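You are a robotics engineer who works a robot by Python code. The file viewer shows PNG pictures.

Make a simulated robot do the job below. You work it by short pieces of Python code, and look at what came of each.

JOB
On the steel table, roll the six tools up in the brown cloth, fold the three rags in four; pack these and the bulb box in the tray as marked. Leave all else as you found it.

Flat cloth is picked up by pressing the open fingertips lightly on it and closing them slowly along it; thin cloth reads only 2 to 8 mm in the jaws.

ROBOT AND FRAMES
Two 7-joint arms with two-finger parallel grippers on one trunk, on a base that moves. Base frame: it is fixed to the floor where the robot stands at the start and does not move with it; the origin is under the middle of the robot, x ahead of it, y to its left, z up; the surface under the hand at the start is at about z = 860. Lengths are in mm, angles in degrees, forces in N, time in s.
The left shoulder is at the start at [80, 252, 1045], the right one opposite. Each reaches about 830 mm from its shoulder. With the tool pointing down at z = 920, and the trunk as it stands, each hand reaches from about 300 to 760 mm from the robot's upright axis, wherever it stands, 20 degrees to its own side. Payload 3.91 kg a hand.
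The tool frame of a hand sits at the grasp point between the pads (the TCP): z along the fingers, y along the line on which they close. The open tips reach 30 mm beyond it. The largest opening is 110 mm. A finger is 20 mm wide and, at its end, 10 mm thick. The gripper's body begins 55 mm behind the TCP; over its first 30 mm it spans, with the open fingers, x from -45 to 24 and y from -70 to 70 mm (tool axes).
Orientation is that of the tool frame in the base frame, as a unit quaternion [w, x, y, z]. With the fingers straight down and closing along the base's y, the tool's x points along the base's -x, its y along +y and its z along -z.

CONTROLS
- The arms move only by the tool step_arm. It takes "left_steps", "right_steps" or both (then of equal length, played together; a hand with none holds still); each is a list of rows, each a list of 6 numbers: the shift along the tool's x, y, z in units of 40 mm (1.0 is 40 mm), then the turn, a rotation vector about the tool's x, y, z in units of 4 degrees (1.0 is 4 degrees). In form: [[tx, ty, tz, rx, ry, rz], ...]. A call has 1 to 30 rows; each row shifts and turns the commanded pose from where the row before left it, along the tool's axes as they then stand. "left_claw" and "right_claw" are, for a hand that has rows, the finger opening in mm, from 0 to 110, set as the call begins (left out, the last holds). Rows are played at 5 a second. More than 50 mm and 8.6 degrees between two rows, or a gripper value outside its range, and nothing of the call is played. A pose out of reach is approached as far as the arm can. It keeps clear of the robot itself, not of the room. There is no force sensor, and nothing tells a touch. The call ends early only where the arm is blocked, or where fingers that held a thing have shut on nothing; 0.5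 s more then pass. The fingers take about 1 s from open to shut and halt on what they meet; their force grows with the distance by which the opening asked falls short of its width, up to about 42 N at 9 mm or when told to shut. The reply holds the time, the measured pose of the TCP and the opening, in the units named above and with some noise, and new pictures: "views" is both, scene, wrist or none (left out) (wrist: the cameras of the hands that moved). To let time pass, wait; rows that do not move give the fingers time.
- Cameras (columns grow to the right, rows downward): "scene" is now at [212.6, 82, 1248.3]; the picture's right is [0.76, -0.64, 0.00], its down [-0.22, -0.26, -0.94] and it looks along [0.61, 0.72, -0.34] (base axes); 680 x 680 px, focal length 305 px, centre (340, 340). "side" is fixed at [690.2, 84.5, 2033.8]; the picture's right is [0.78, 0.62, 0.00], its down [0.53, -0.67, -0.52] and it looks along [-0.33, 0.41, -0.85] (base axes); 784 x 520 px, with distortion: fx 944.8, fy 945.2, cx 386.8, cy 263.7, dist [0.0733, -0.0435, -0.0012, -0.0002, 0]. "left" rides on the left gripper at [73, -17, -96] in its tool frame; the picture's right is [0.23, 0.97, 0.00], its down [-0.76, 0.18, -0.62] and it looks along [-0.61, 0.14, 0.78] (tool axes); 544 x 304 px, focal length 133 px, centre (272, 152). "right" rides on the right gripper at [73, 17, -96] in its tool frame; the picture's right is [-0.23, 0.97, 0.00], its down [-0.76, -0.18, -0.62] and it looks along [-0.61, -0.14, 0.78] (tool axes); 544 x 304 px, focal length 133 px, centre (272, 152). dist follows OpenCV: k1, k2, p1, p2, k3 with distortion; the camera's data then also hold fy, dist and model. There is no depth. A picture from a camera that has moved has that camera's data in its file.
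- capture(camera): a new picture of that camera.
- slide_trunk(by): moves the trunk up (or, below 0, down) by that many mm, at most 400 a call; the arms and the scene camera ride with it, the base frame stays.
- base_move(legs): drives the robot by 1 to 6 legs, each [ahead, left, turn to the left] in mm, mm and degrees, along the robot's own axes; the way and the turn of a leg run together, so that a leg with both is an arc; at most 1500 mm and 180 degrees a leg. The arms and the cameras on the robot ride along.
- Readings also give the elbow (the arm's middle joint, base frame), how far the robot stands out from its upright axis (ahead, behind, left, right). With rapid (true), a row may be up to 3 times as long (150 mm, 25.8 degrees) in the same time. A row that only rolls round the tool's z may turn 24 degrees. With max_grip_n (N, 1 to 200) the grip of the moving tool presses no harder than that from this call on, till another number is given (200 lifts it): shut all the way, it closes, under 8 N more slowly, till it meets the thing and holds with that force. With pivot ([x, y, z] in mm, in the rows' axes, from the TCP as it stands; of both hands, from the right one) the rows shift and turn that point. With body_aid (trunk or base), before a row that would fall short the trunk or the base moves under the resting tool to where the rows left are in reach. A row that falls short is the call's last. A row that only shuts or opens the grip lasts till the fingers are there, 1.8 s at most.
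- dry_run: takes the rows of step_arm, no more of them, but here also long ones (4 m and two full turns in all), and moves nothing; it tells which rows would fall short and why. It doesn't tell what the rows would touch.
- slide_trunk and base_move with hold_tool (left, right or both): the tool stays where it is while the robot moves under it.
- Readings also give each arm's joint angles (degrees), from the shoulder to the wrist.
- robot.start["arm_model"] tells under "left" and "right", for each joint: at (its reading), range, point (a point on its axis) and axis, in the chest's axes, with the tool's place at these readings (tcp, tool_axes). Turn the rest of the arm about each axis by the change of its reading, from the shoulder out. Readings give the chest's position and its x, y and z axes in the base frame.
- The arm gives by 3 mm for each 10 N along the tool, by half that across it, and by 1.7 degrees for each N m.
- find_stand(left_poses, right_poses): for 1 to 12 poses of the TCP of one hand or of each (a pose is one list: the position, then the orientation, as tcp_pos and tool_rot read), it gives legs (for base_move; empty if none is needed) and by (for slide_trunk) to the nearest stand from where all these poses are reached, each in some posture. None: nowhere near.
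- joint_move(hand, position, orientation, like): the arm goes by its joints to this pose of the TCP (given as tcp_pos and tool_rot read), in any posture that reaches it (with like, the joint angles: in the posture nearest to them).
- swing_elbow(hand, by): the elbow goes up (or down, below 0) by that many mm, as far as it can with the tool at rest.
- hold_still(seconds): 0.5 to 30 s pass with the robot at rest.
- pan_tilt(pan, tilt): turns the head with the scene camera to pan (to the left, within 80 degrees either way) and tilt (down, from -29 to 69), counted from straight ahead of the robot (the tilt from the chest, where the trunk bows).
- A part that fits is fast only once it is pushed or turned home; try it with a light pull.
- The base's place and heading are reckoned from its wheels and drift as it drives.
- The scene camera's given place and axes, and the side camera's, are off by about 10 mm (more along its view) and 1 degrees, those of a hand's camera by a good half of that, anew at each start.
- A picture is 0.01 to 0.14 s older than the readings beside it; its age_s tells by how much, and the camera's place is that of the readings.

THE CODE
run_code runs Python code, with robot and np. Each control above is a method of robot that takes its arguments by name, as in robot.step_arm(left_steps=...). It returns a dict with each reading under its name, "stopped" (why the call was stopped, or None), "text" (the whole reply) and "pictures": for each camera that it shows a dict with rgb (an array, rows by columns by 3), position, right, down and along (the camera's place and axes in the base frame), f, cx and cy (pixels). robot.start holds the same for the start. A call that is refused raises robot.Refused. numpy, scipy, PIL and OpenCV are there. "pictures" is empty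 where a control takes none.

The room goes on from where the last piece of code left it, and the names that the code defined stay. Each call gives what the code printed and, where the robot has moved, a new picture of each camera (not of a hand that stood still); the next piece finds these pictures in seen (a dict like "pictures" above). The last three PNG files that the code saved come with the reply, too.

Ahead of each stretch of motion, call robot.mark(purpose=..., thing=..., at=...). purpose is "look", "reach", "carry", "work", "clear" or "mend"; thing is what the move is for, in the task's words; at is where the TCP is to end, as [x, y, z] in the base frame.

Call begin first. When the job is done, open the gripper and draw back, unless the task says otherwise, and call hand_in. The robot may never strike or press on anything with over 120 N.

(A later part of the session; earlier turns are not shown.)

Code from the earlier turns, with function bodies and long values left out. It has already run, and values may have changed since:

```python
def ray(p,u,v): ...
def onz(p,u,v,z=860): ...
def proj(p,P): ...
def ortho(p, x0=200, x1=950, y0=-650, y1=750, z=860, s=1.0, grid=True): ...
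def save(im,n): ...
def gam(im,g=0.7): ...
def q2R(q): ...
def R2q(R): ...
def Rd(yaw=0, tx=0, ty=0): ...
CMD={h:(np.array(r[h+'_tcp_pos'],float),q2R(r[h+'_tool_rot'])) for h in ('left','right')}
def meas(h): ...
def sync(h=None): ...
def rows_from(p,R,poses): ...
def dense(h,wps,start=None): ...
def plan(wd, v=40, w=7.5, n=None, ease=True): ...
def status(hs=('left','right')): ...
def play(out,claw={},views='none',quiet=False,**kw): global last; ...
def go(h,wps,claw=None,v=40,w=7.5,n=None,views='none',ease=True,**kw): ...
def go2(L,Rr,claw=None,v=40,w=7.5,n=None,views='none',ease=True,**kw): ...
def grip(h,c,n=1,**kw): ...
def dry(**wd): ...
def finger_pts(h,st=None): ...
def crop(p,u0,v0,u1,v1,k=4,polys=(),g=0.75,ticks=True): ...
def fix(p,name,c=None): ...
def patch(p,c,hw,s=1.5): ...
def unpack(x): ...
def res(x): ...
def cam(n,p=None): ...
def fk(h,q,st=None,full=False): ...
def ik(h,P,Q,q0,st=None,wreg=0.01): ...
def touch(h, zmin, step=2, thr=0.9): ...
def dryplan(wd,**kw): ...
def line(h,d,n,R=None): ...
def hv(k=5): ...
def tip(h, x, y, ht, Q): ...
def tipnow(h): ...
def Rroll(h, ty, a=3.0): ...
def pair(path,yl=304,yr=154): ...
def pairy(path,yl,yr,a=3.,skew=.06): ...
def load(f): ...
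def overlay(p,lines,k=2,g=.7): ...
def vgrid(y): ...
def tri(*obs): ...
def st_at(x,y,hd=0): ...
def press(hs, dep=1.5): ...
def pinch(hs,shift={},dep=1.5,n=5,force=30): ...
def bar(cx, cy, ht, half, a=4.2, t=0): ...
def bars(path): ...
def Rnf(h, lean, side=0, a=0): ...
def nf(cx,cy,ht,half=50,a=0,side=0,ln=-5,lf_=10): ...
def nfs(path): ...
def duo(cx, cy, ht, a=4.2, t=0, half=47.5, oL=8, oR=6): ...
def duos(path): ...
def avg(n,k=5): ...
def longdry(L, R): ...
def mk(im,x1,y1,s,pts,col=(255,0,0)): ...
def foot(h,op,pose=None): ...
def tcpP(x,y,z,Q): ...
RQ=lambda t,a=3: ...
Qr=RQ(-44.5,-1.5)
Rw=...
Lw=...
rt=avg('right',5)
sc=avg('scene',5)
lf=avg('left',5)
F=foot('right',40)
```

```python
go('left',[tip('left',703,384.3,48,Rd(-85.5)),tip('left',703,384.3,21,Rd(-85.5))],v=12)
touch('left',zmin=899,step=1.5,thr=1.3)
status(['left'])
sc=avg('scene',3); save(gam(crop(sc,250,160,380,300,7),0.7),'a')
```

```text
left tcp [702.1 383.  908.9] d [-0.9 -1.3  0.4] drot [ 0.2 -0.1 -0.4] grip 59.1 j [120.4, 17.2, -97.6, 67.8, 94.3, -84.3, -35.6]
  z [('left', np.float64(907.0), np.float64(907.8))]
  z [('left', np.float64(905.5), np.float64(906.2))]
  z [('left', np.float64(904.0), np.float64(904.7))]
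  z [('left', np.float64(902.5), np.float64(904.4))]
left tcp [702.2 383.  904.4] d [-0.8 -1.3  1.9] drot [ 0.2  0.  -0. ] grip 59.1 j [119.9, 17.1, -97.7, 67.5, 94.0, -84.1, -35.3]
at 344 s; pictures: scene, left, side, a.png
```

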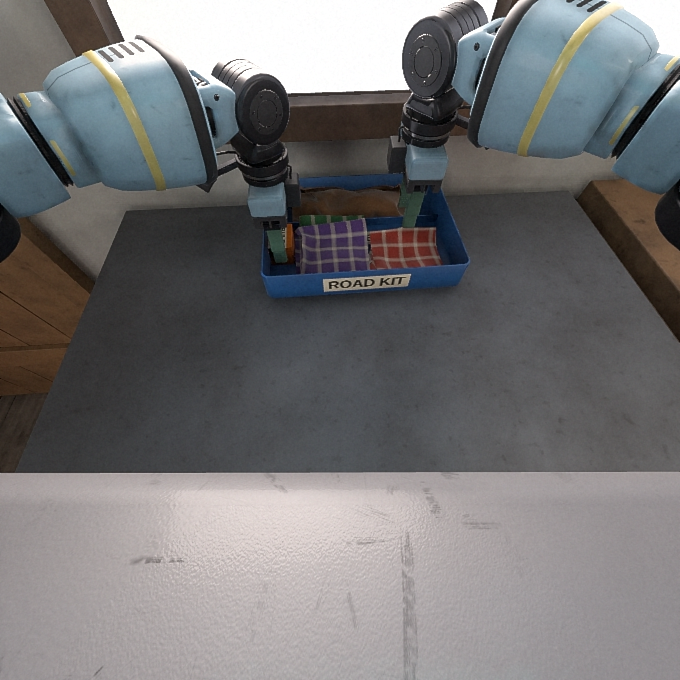

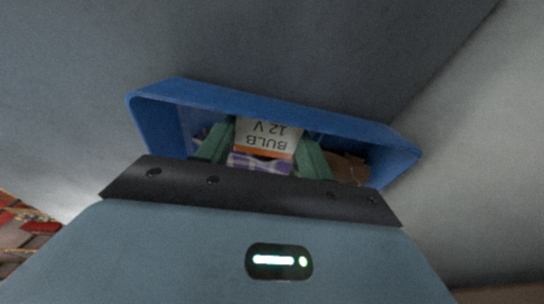

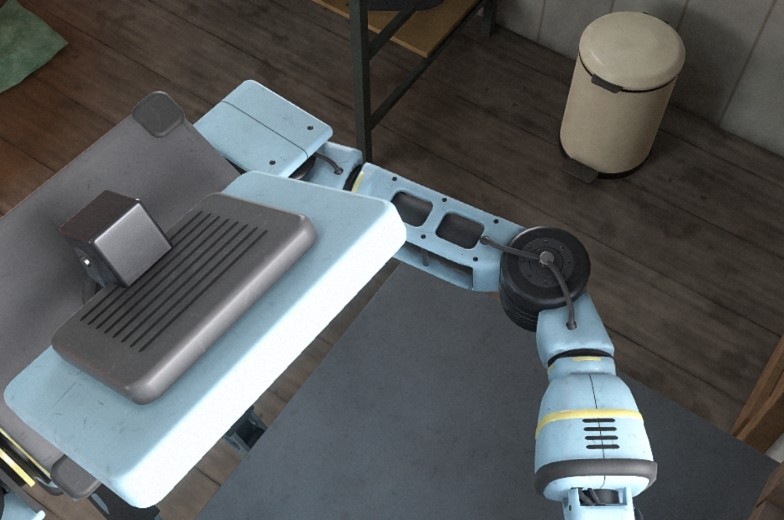

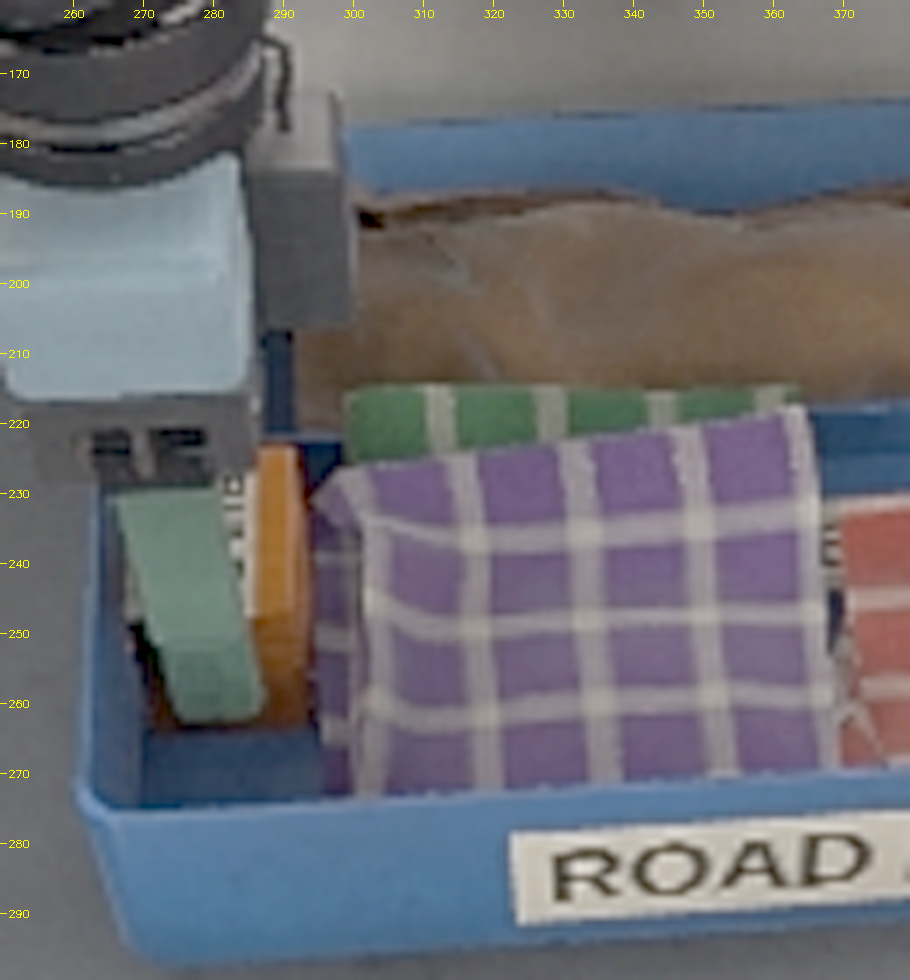

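```python
robot.mark(purpose='clear',thing='bulb box',at=[540,500,1020])
go('left',[tip('left',703,384.3,17,Rd(-85.5))],claw=73,n=2,quiet=True)
Lw=[tip('left',703,384.3,66,Rd(-85.5)),tip('left',680,400,110,Rd(-86)),tip('left',600,460,130,Rd(-88)),tip('left',540,510,130,Rd(-90))]
Rw=[tip('right',736,166,46,RQ(-3,1.5)),tip('right',736,166,34,RQ(-2,1.5)),tip('right',736,166,23,RQ(-1,1.5)),tip('right',736,166,15,RQ(-1,1.5))]
if dryplan({'left':Lw,'right':Rw},v=30): go2(Lw,Rw,v=30)
robot.mark(purpose='mend',thing='red rag',at=[735,166,909])
play({'right':[CMD['right']]*6},{'right':0},max_grip_n=7,quiet=True)
grip('right',0,n=1,max_grip_n=30)
rt=avg('right',3); sc=avg('scene',3)
save(gam(crop(rt,170,20,420,190,5),0.65),'b')
save(gam(crop(sc,250,160,480,300,6),0.7),'a')
```

```text
dry: every row is in reach
left tcp [ 539.7  508.6 1018.3] d [-0.3 -1.4  0.8] drot [ 0.2  0.  -0. ] grip 73.2 j [135.3, 51.4, -94.1, 115.2, 103.2, -94.0, -26.1]
right tcp [735.4 164.7 909.1] d [-0.1 -1.3  0.1] drot [ 0.2 -0.3 -0. ] grip 40.2 j [118.9, 13.6, -94.5, 57.1, 92.0, -85.4, -48.0]
right tcp [735.2 164.  910. ] d [-0.3 -2.   1. ] drot [ 0.3 -0.1 -0. ] grip 4.2 j [118.8, 13.7, -94.3, 57.0, 92.0, -85.6, -48.1]
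at 351 s; pictures: scene, right, left, side, b.png, a.png
```

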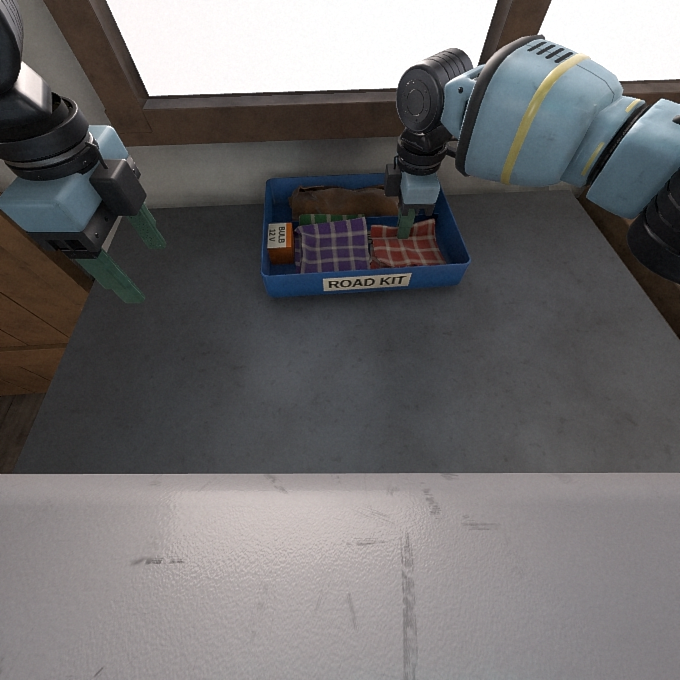

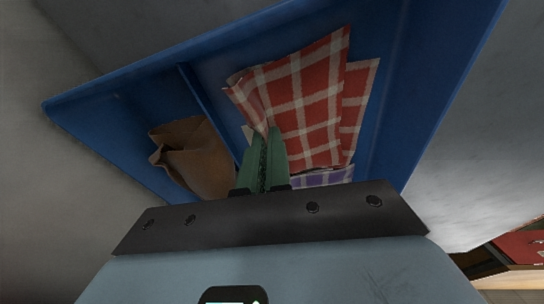

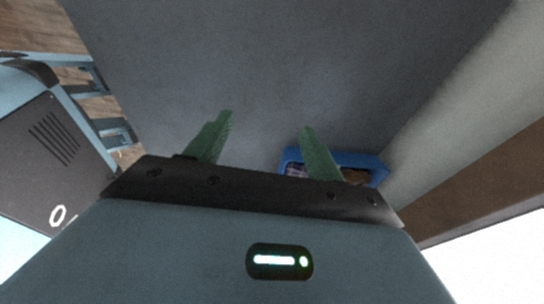

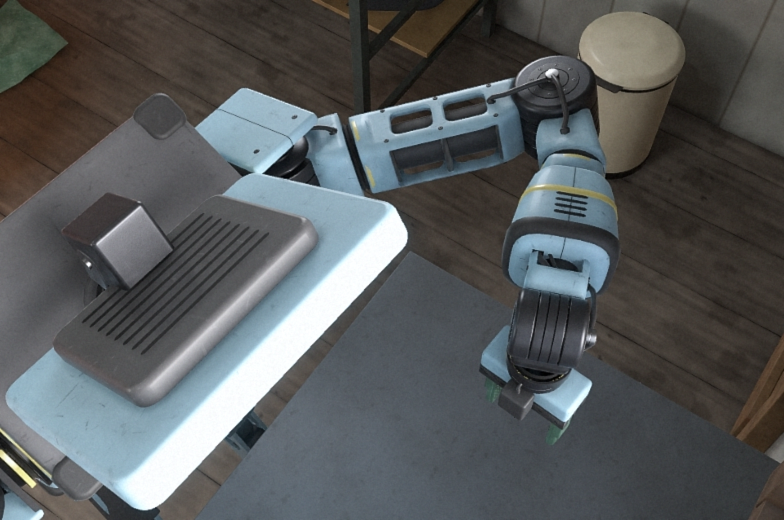

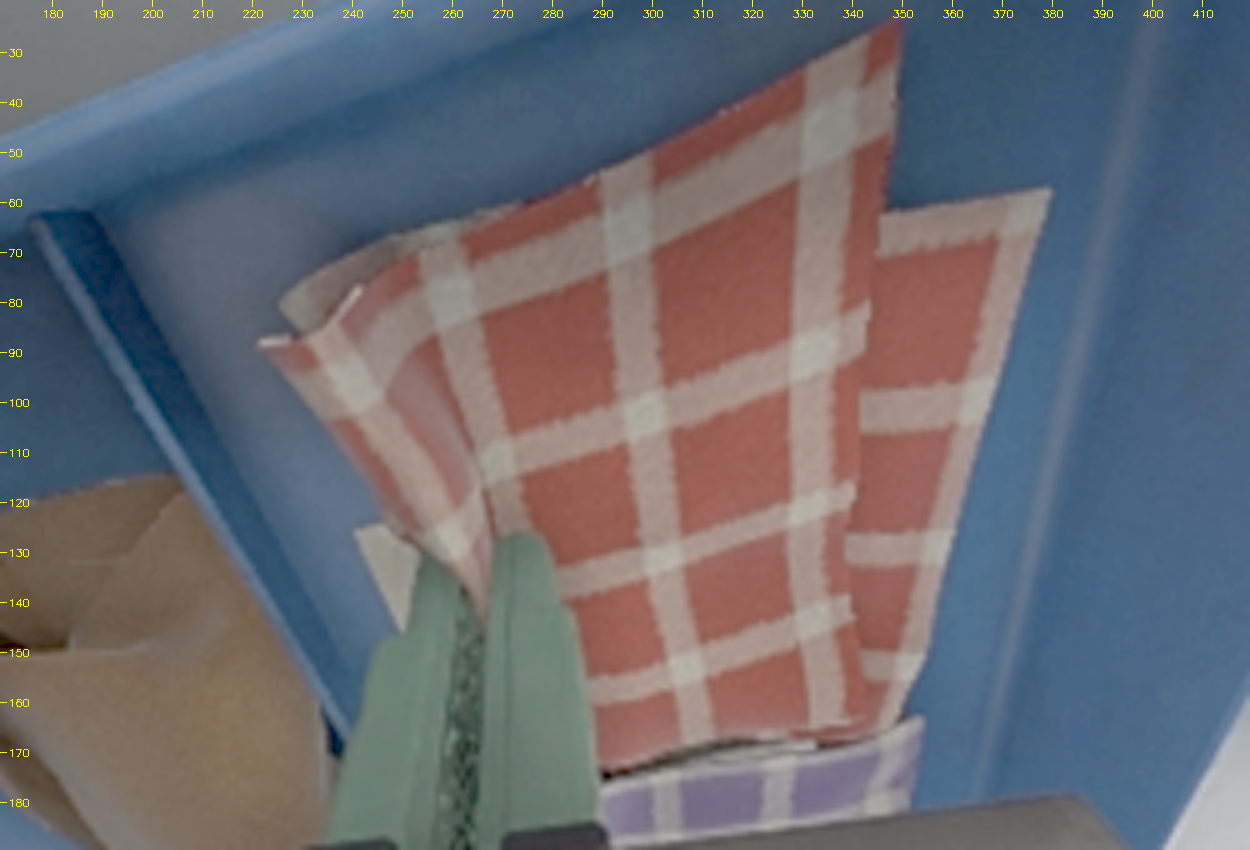

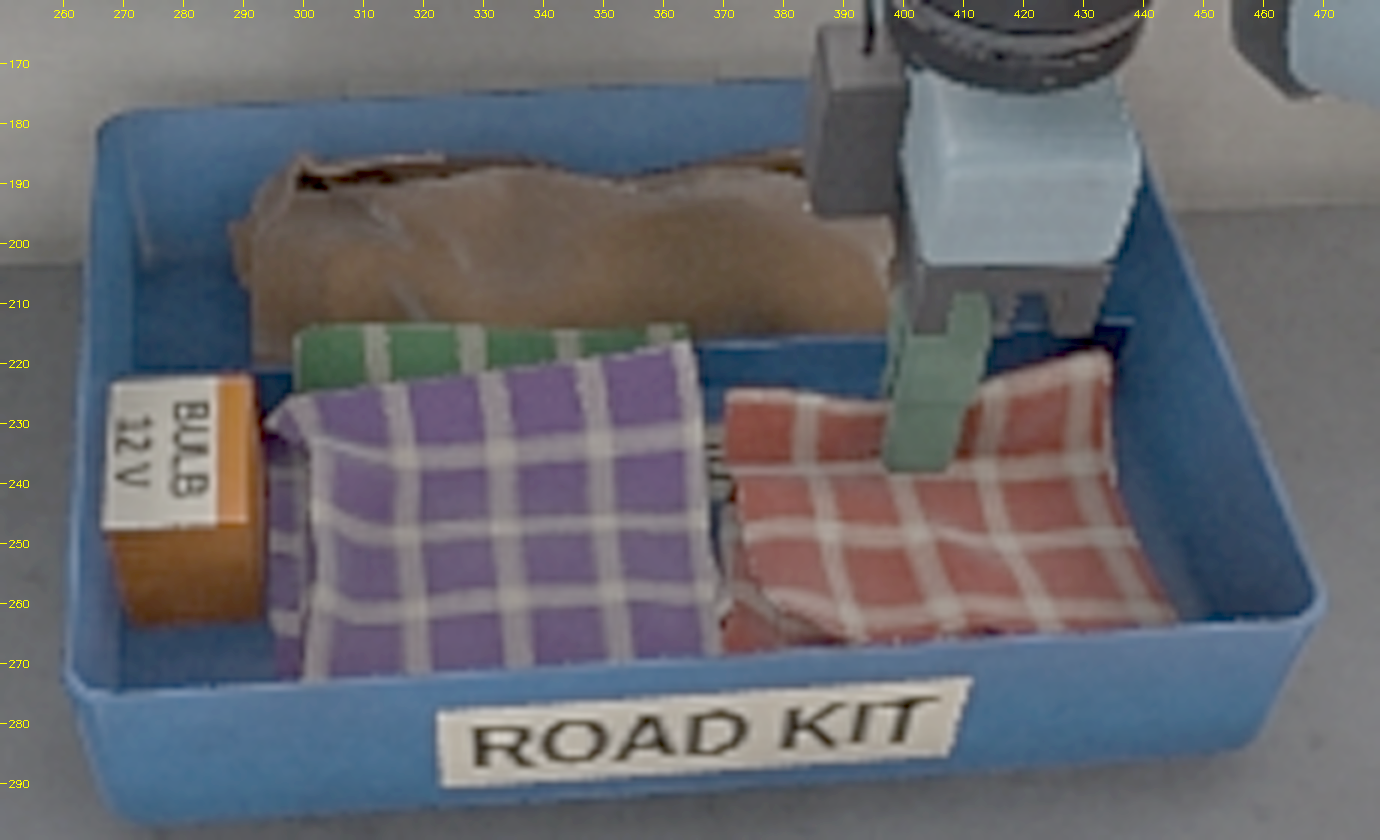

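```python
robot.mark(purpose='mend',thing='red rag',at=[497,165,1030])
Rw=[tip('right',732,160,45,RQ(-1,1.5)),tip('right',700,156,110,RQ(-1,-5)),tip('right',630,160,166,RQ(0,-35)),tip('right',545,163,160,RQ(0,-70)),tip('right',497,165,132,RQ(0,-86))]
if dryplan({'right':Rw},v=28): go('right',Rw,v=28)
rt=avg('right',3); sc=avg('scene',3); lf=avg('left',3)
save(gam(crop(rt,200,50,350,190,6),0.65),'b')
save(gam(crop(sc,250,160,520,400,5),0.7),'a')
```

```text
dry: every row is in reach
right tcp [ 497.2  163.7 1025.9] d [ 0.2 -1.3 -0.1] drot [-0.1  0.2  0. ] grip 4.0 j [135.6, 34.2, -92.7, 118.2, 106.4, -89.7, 79.6]
at 357 s; pictures: scene, right, side, b.png, a.png
```

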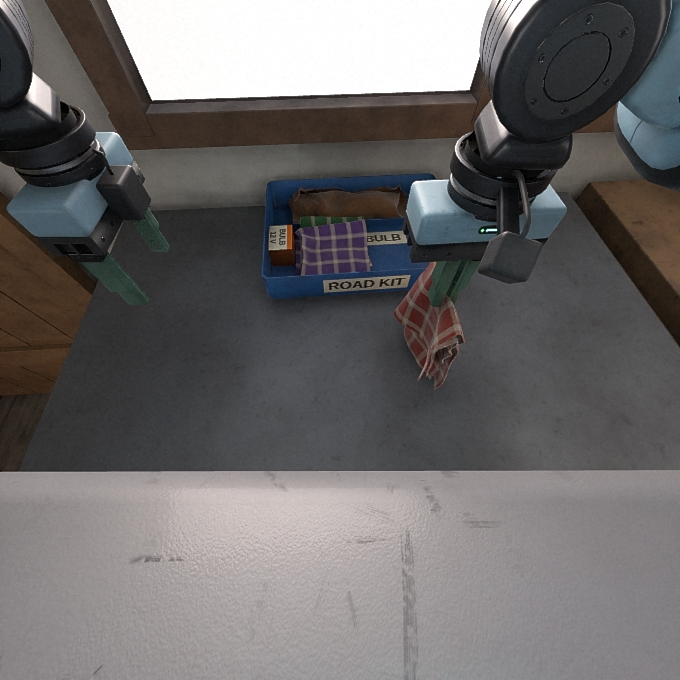

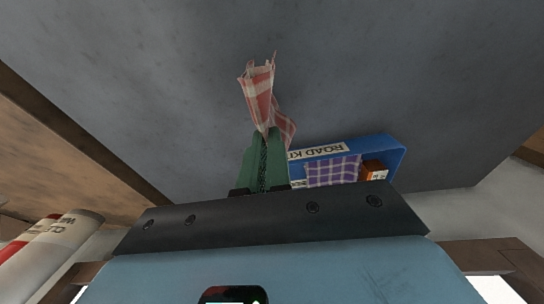

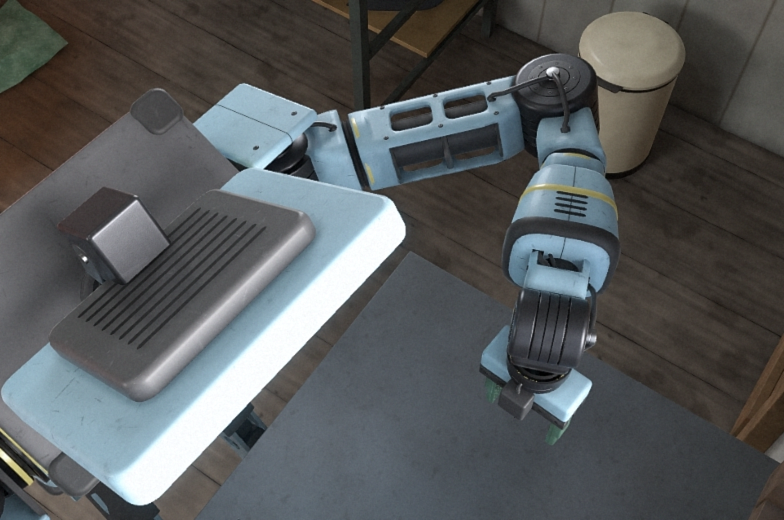

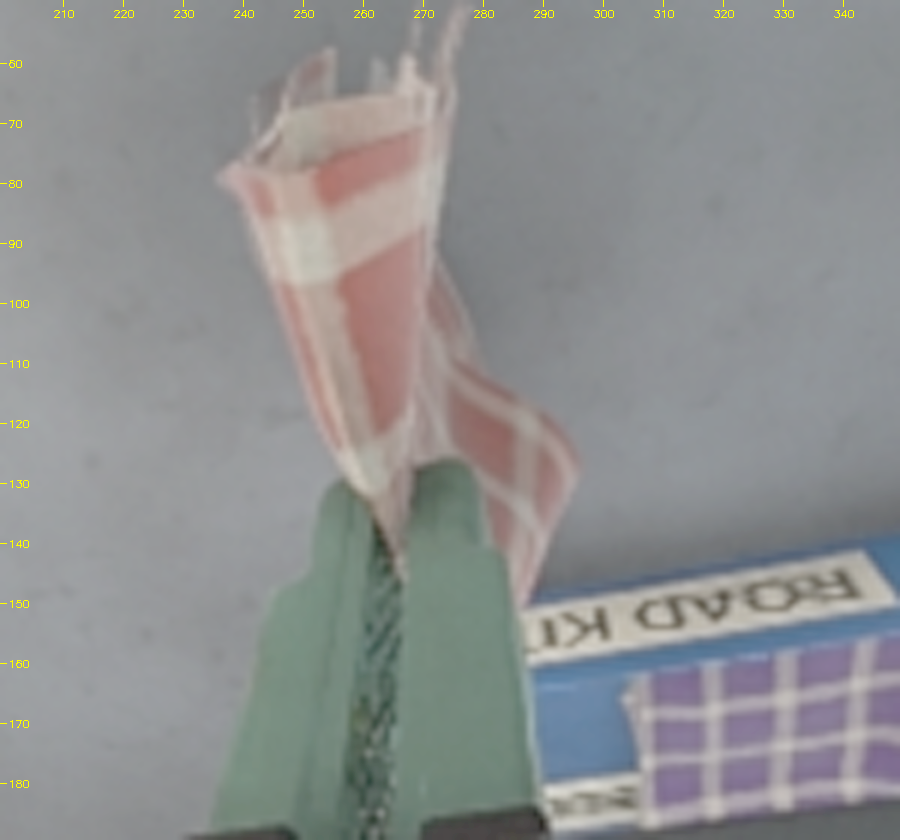

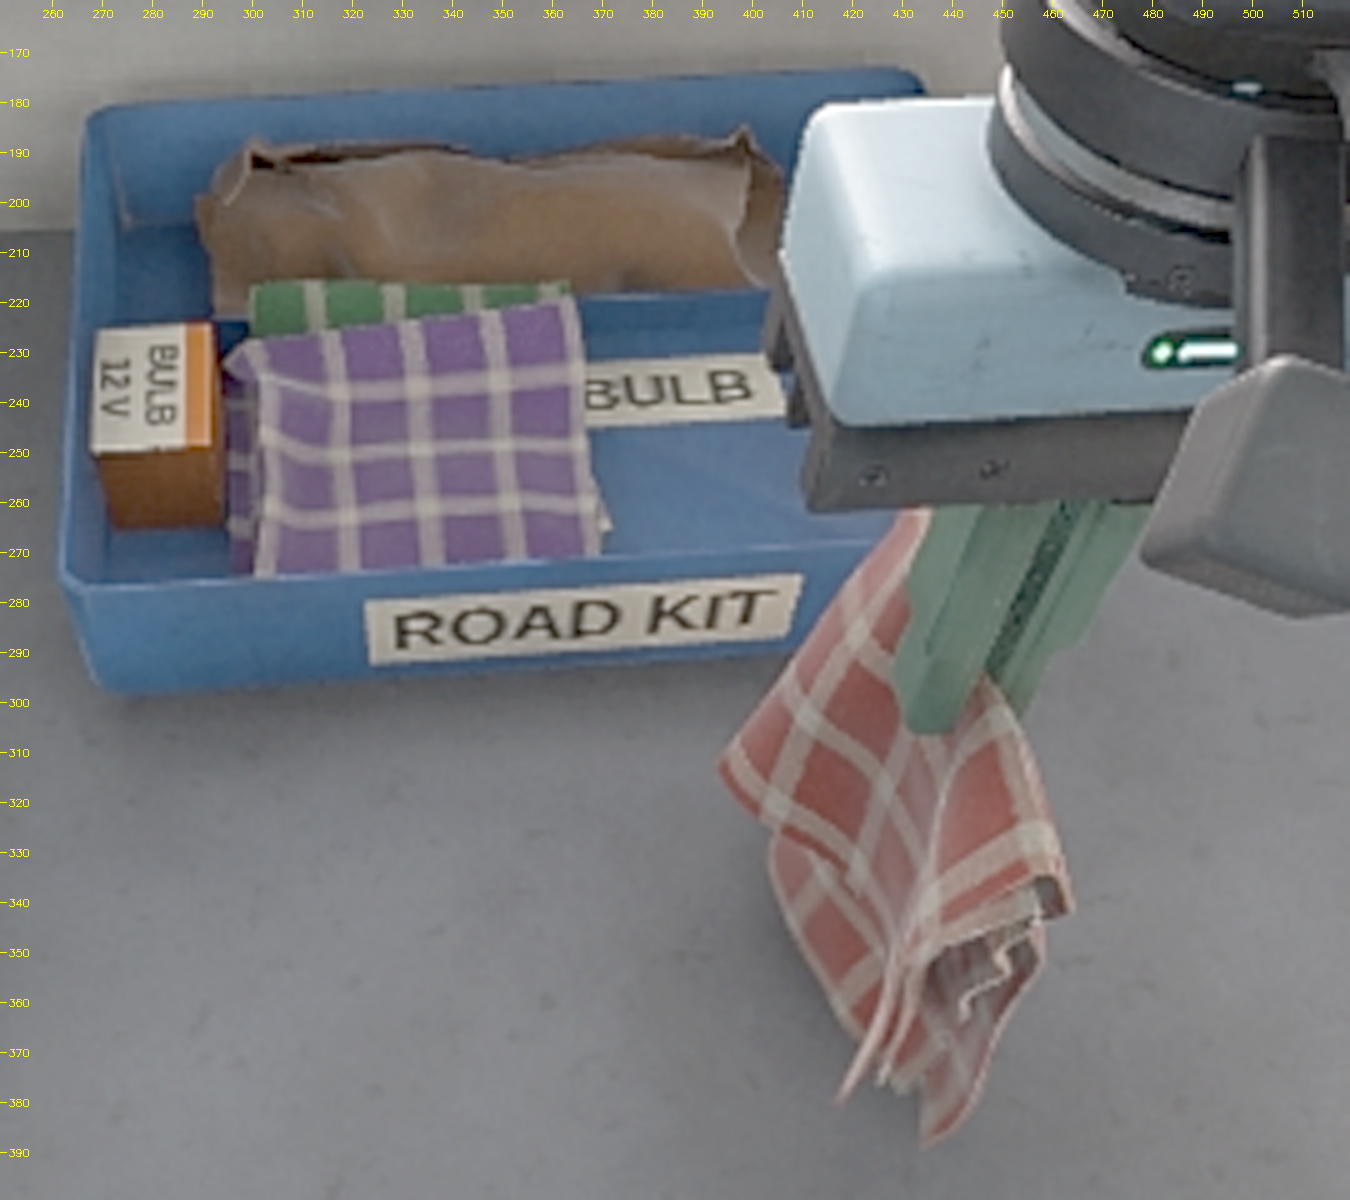

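```python
robot.mark(purpose='mend',thing='red rag',at=[527,178,908])
last=robot.base_move(legs=[[32,-128,0]])
print(last['stopped'], last['robot x, y, heading'])
sync(); print(tipnow('right'),tipnow('left'))
y0=tipnow('right')[1]
Rw=[tip('right',527,y0+25,118,Rd(3,-4,0)),tip('right',526,y0+70,76,Rd(2,-12,0)),tip('right',526,y0+115,34,Rd(2,-22,0)),tip('right',526,y0+142,15,Rd(2,-28,0))]
print(Rd(2,-28,0).apply([0,0,1]))
if dryplan({'right':Rw},v=22): go('right',Rw,v=22)
rt=avg('right',3); sc=avg('scene',3)
save(gam(crop(rt,120,20,350,190,5),0.65),'b')
save(gam(ortho(sc,430,620,0,240,z=864,s=4),0.7),'a')
```

```text
None [119.2, 148.9, 0.2]
[527.92  36.43 132.  ] [569.74 381.43 130.8 ]
[-0.   -0.47 -0.88]
dry: every row is in reach
right tcp [525.6 192.6 905.9] d [-0.4  0.1  0.4] drot [ 0.1  0.1 -0.1] grip 3.9 j [126.9, -10.6, -107.6, 84.2, 102.2, -99.9, 89.9]
at 363 s; pictures: scene, right, left, side, b.png, a.png
```

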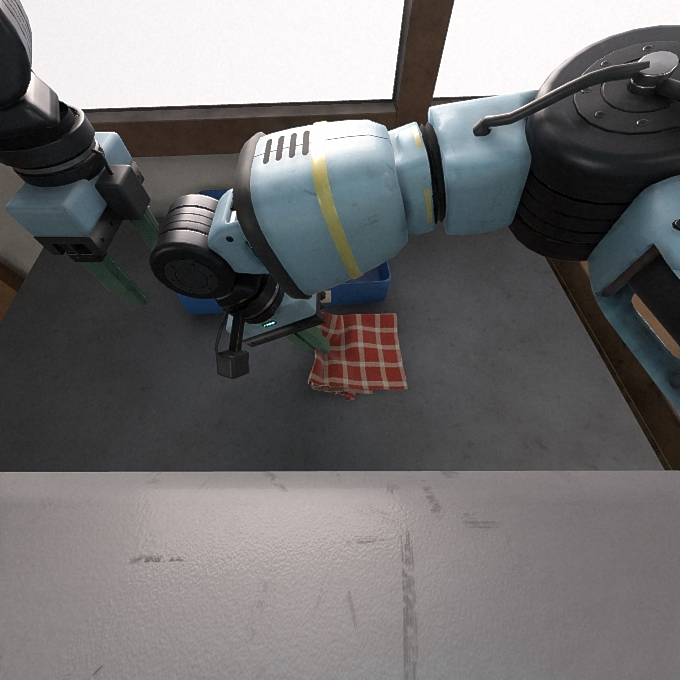

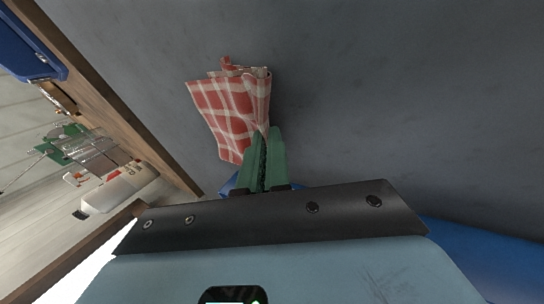

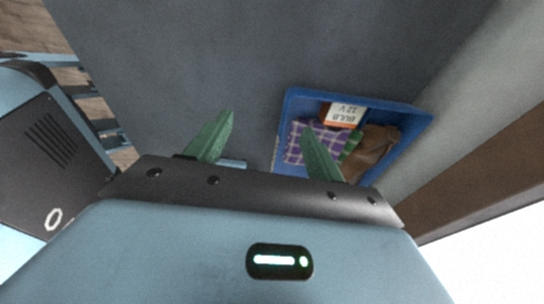

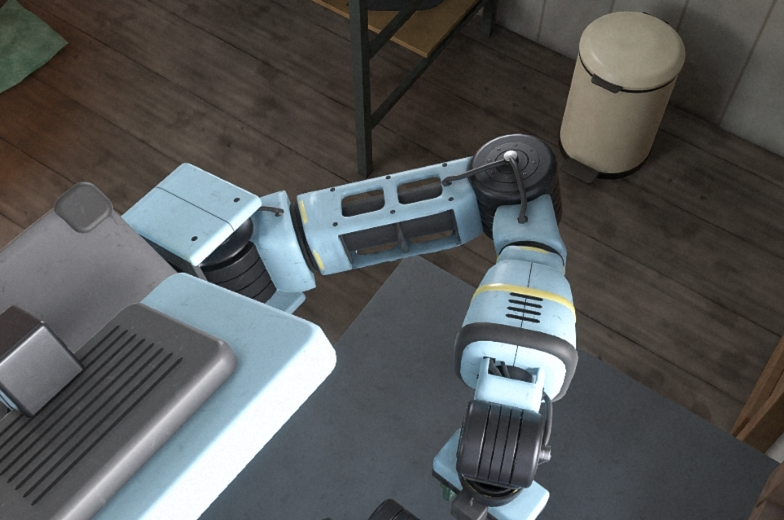

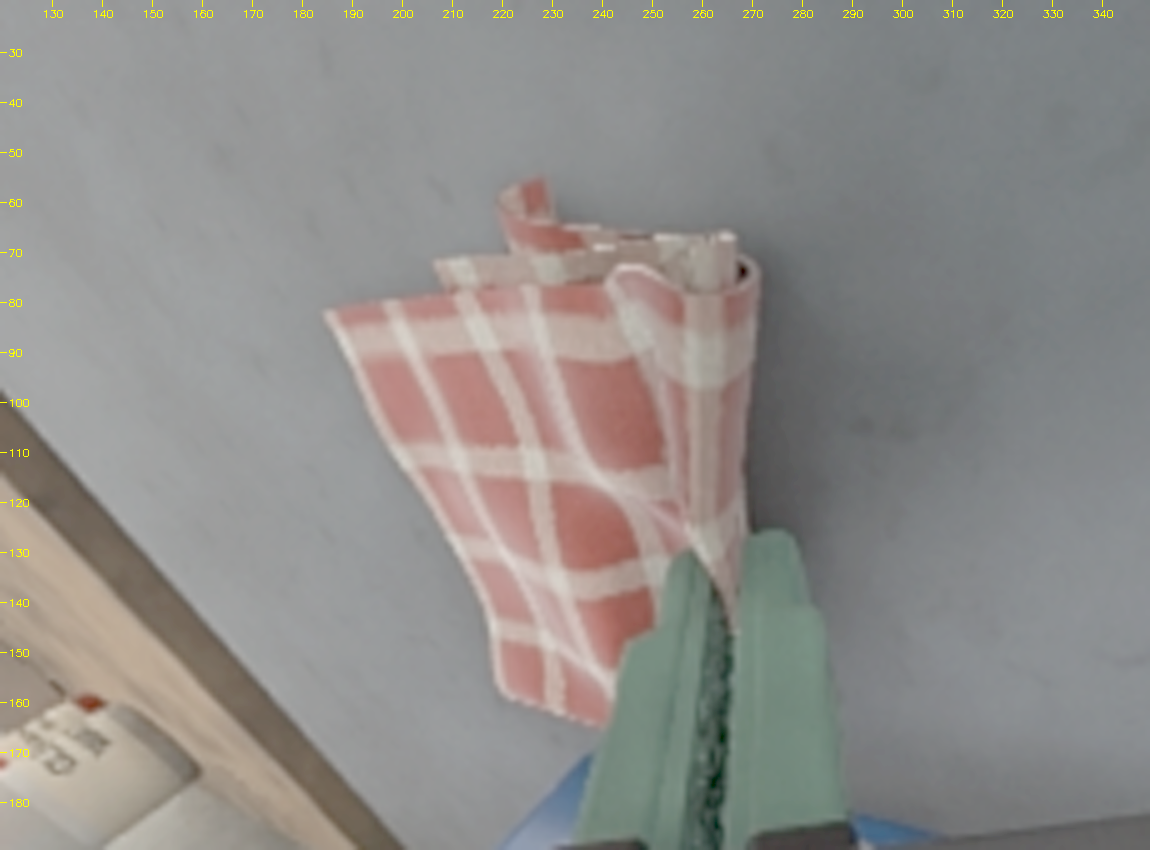

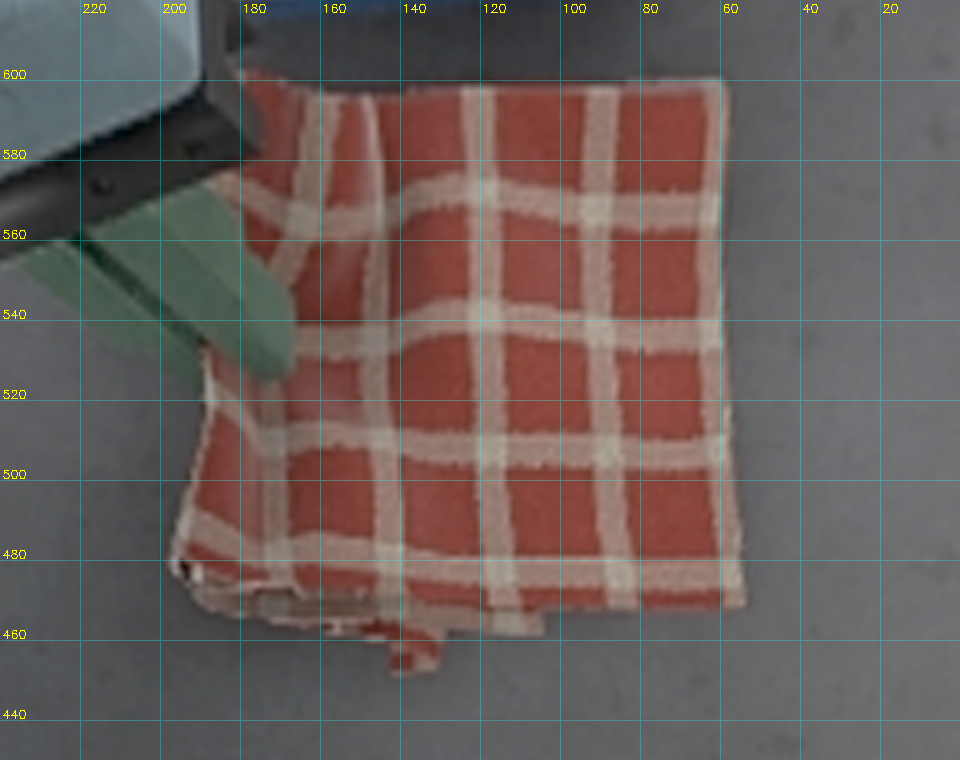

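```python
robot.mark(purpose='mend',thing='red rag',at=[534,81,896])
Rw=[tip('right',526,182,18,Rd(2,-27,0)),tip('right',527,192,40,Rd(2,-20,0)),tip('right',529,170,62,Rd(2,-10,0)),tip('right',533,105,48,Rd(2,-2,0)),tip('right',534,81,22,Rd(2))]
lp=tipnow('left')
Lw=[tip('left',570,lp[1]+8,131,Rd(-90)),tip('left',570,lp[1]+30,128,Rd(-93)),tip('left',570,lp[1]+55,122,Rd(-98)),tip('left',570,lp[1]+80,114,Rd(-104)),tip('left',570,lp[1]+90,110,Rd(-108))]
page=[tip('right',534,81,2,Rd(2)),tip('right',534,95,45,Rd(2,2,0)),tip('right',533,140,92,Rd(2,5,0)),tip('right',532,200,110,Rd(2,9,0)),tip('right',531,260,84,Rd(2,12,0)),tip('right',530,305,36,Rd(2,14,0)),tip('right',530,324,9,Rd(2,15,0))]
longdry(Lw+[Lw[-1]]*len(page),Rw+page)
if dryplan({'left':Lw,'right':Rw},v=24): go2(Lw,Rw,claw=(32,24),v=24)
rt=avg('right',3); sc=avg('scene',3)
F=foot('right',24)
save(gam(crop(rt,180,20,420,190,5),0.65),'b')
save(mk(gam(ortho(rt,430,620,20,240,z=863,s=4),0.65),620,240,4,F),'a')
```

```text
every row is in reach
dry: every row is in reach
left tcp [569.8 472.3 997.8] d [-0.2  0.8  0.3] drot [-0.3  0.2  0.2] grip 40.8 j [130.1, 64.6, -93.1, 114.7, 98.3, -94.9, -57.6]
right tcp [533.5  81.7 916.9] d [-0.5  0.7  0.9] drot [ 0.  -0.2  0.2] grip 23.9 j [125.0, 25.8, -100.6, 115.6, 92.3, -80.5, 86.9]
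at 365 s; pictures: scene, right, left, side, b.png, a.png
```

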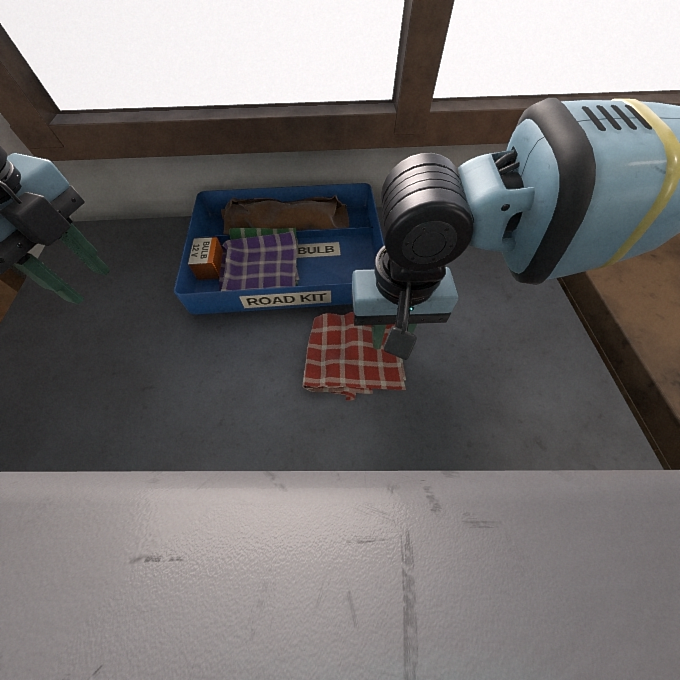

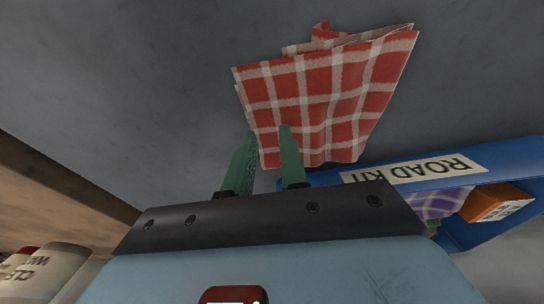

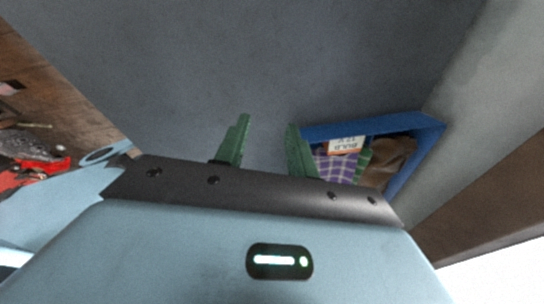

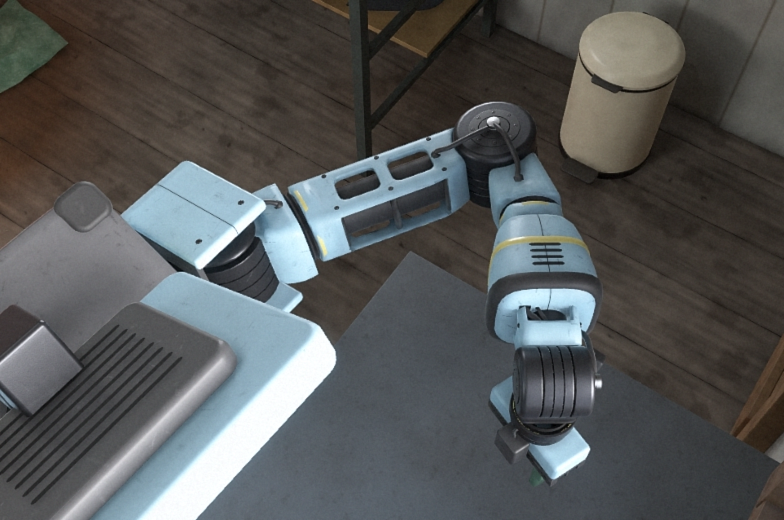

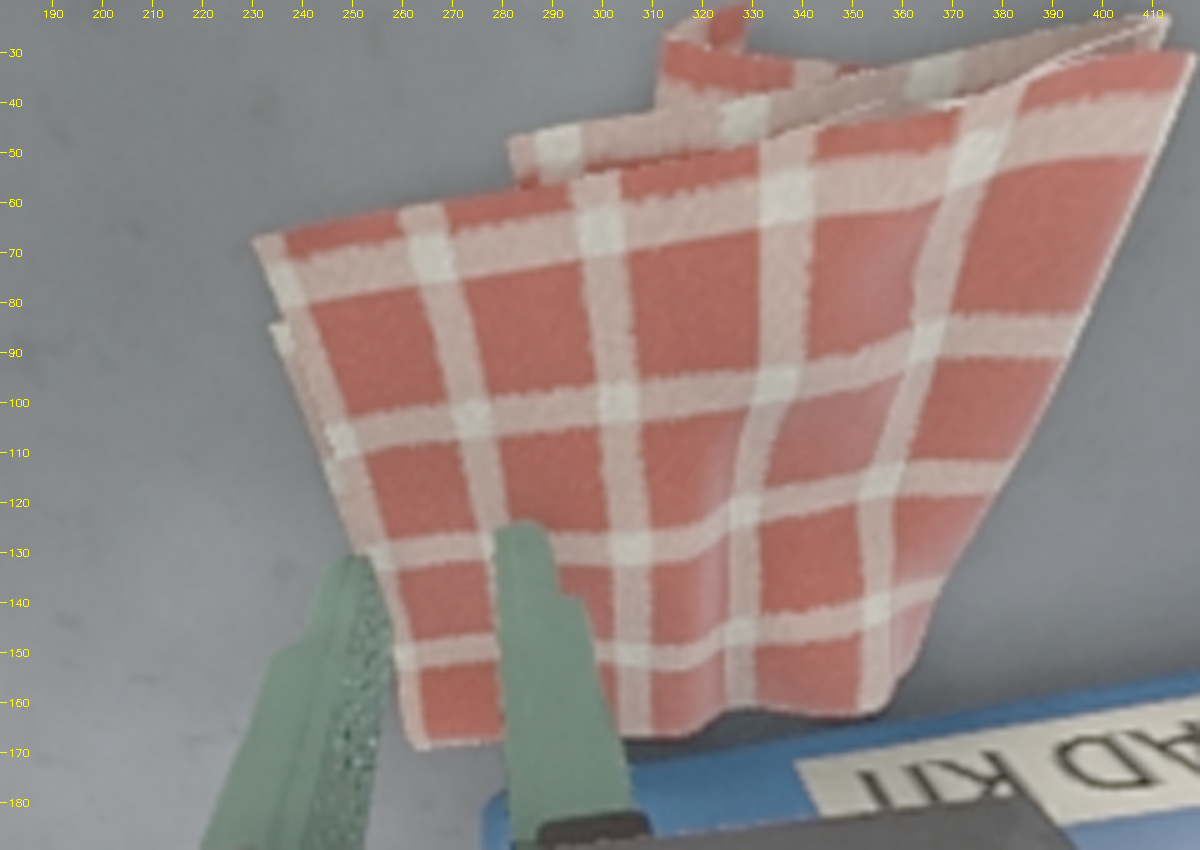

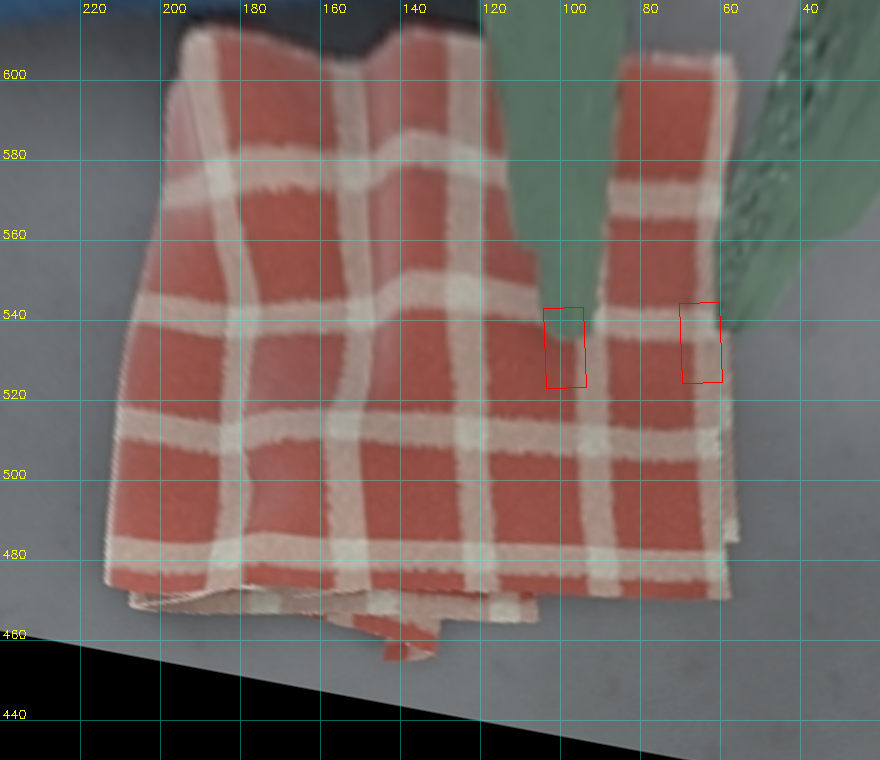

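```python
go('right',[tip('right',536,80.5,5,Rd(2))],v=20)
touch('right',zmin=886,step=2,thr=1.4)
pinch(['right'],dep=2.4)
rt=avg('right',3)
save(gam(crop(rt,200,20,440,190,5),0.65),'b')
```

```text
right tcp [535.7  80.6 899.6] d [-0.3  0.1  0.6] drot [-0.1 -0.2  0.1] grip 23.9 j [124.2, 25.5, -102.8, 115.0, 90.7, -78.5, 86.8]
  z [('right', np.float64(897.0), np.float64(897.5))]
  z [('right', np.float64(895.0), np.float64(896.8))]
right tcp [535.8  80.5 896.6] d [-0.2  0.   2.2] drot [ 0.  -0.3  0.3] grip 0.0 j [123.8, 25.5, -102.9, 114.9, 90.2, -78.4, 86.6]
at 373 s; pictures: scene, right, left, side, b.png
```

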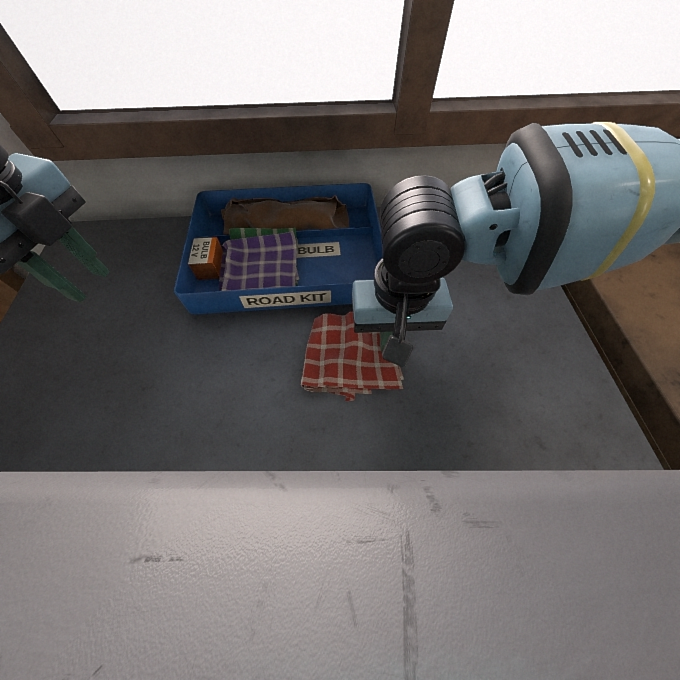

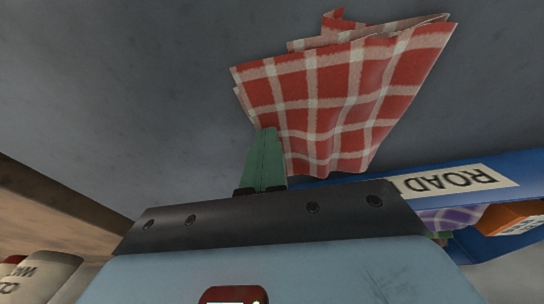

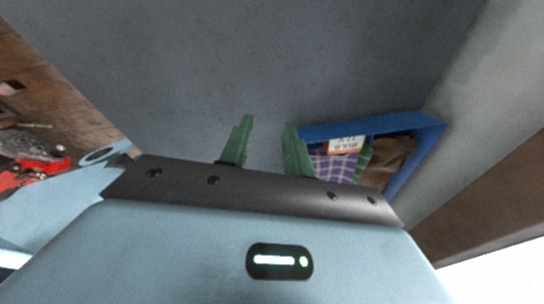

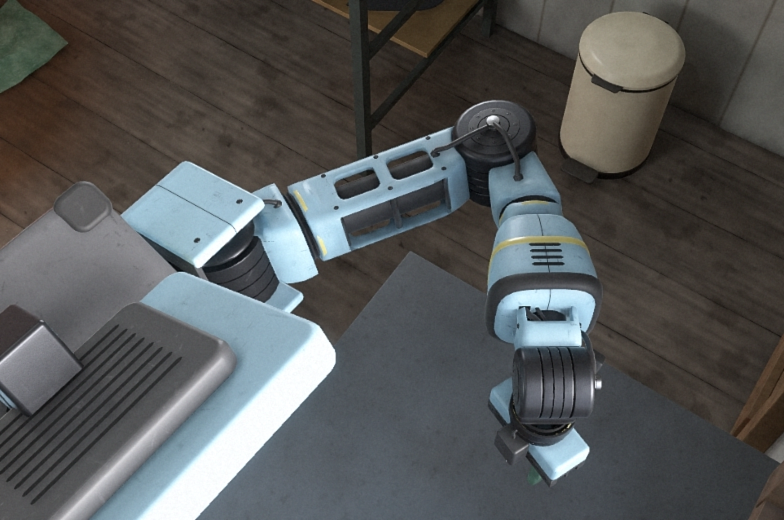

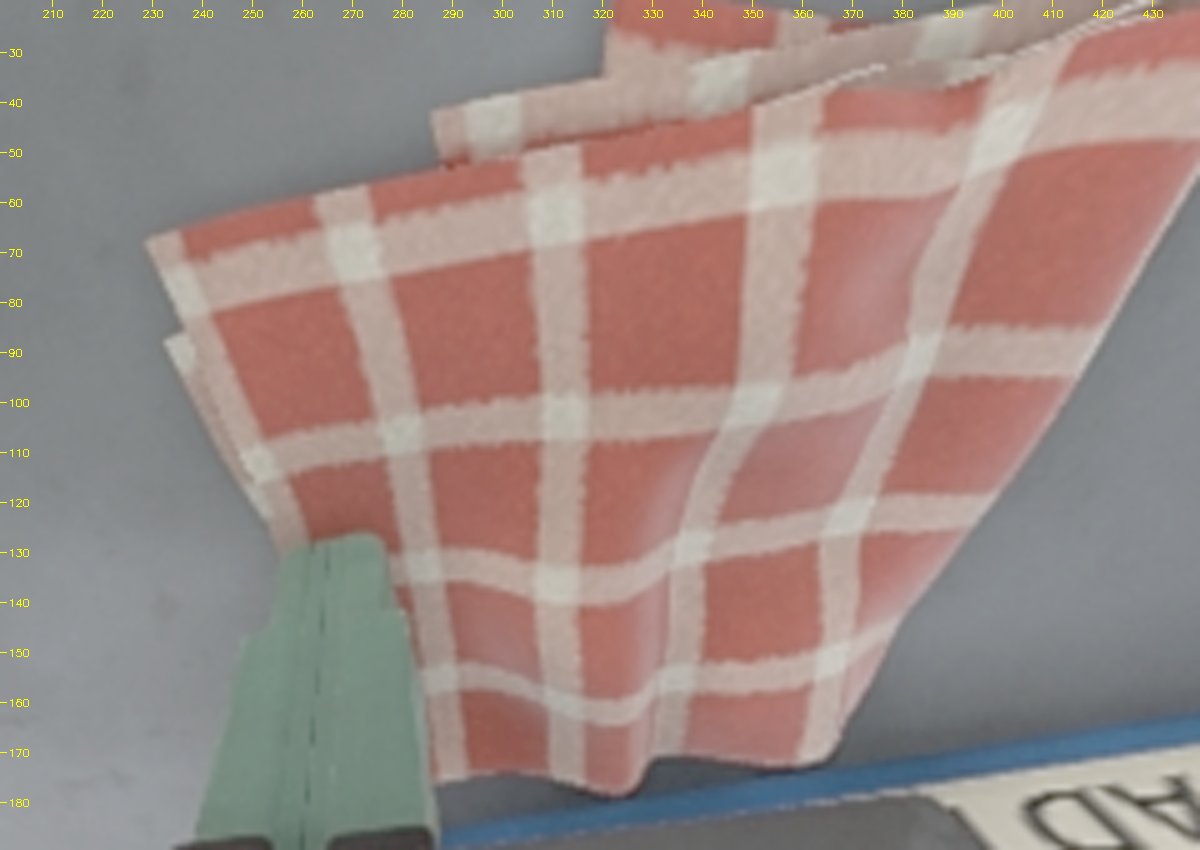

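```python
grip('right',30,n=2,quiet=True)
p,Q=CMD['right']; Q2=Rd(2,-1.2,0)
tp=p+Q.apply([0,0,30])
play({'right':[(tp-Q2.apply([0,0,30]),Q2)]*1},quiet=False)
rt=avg('right',3)
F=foot('right',30)
save(mk(gam(ortho(rt,430,620,20,240,z=863,s=4),0.65),620,240,4,F),'a')
```

```text
right tcp [536.1  81.5 896.9] d [0.1 0.4 2.5] drot [ 0.3 -0.  -0.3] grip 29.8 j [123.9, 24.7, -103.0, 114.2, 90.6, -79.2, 87.1]
at 375 s; pictures: scene, right, side, a.png
```

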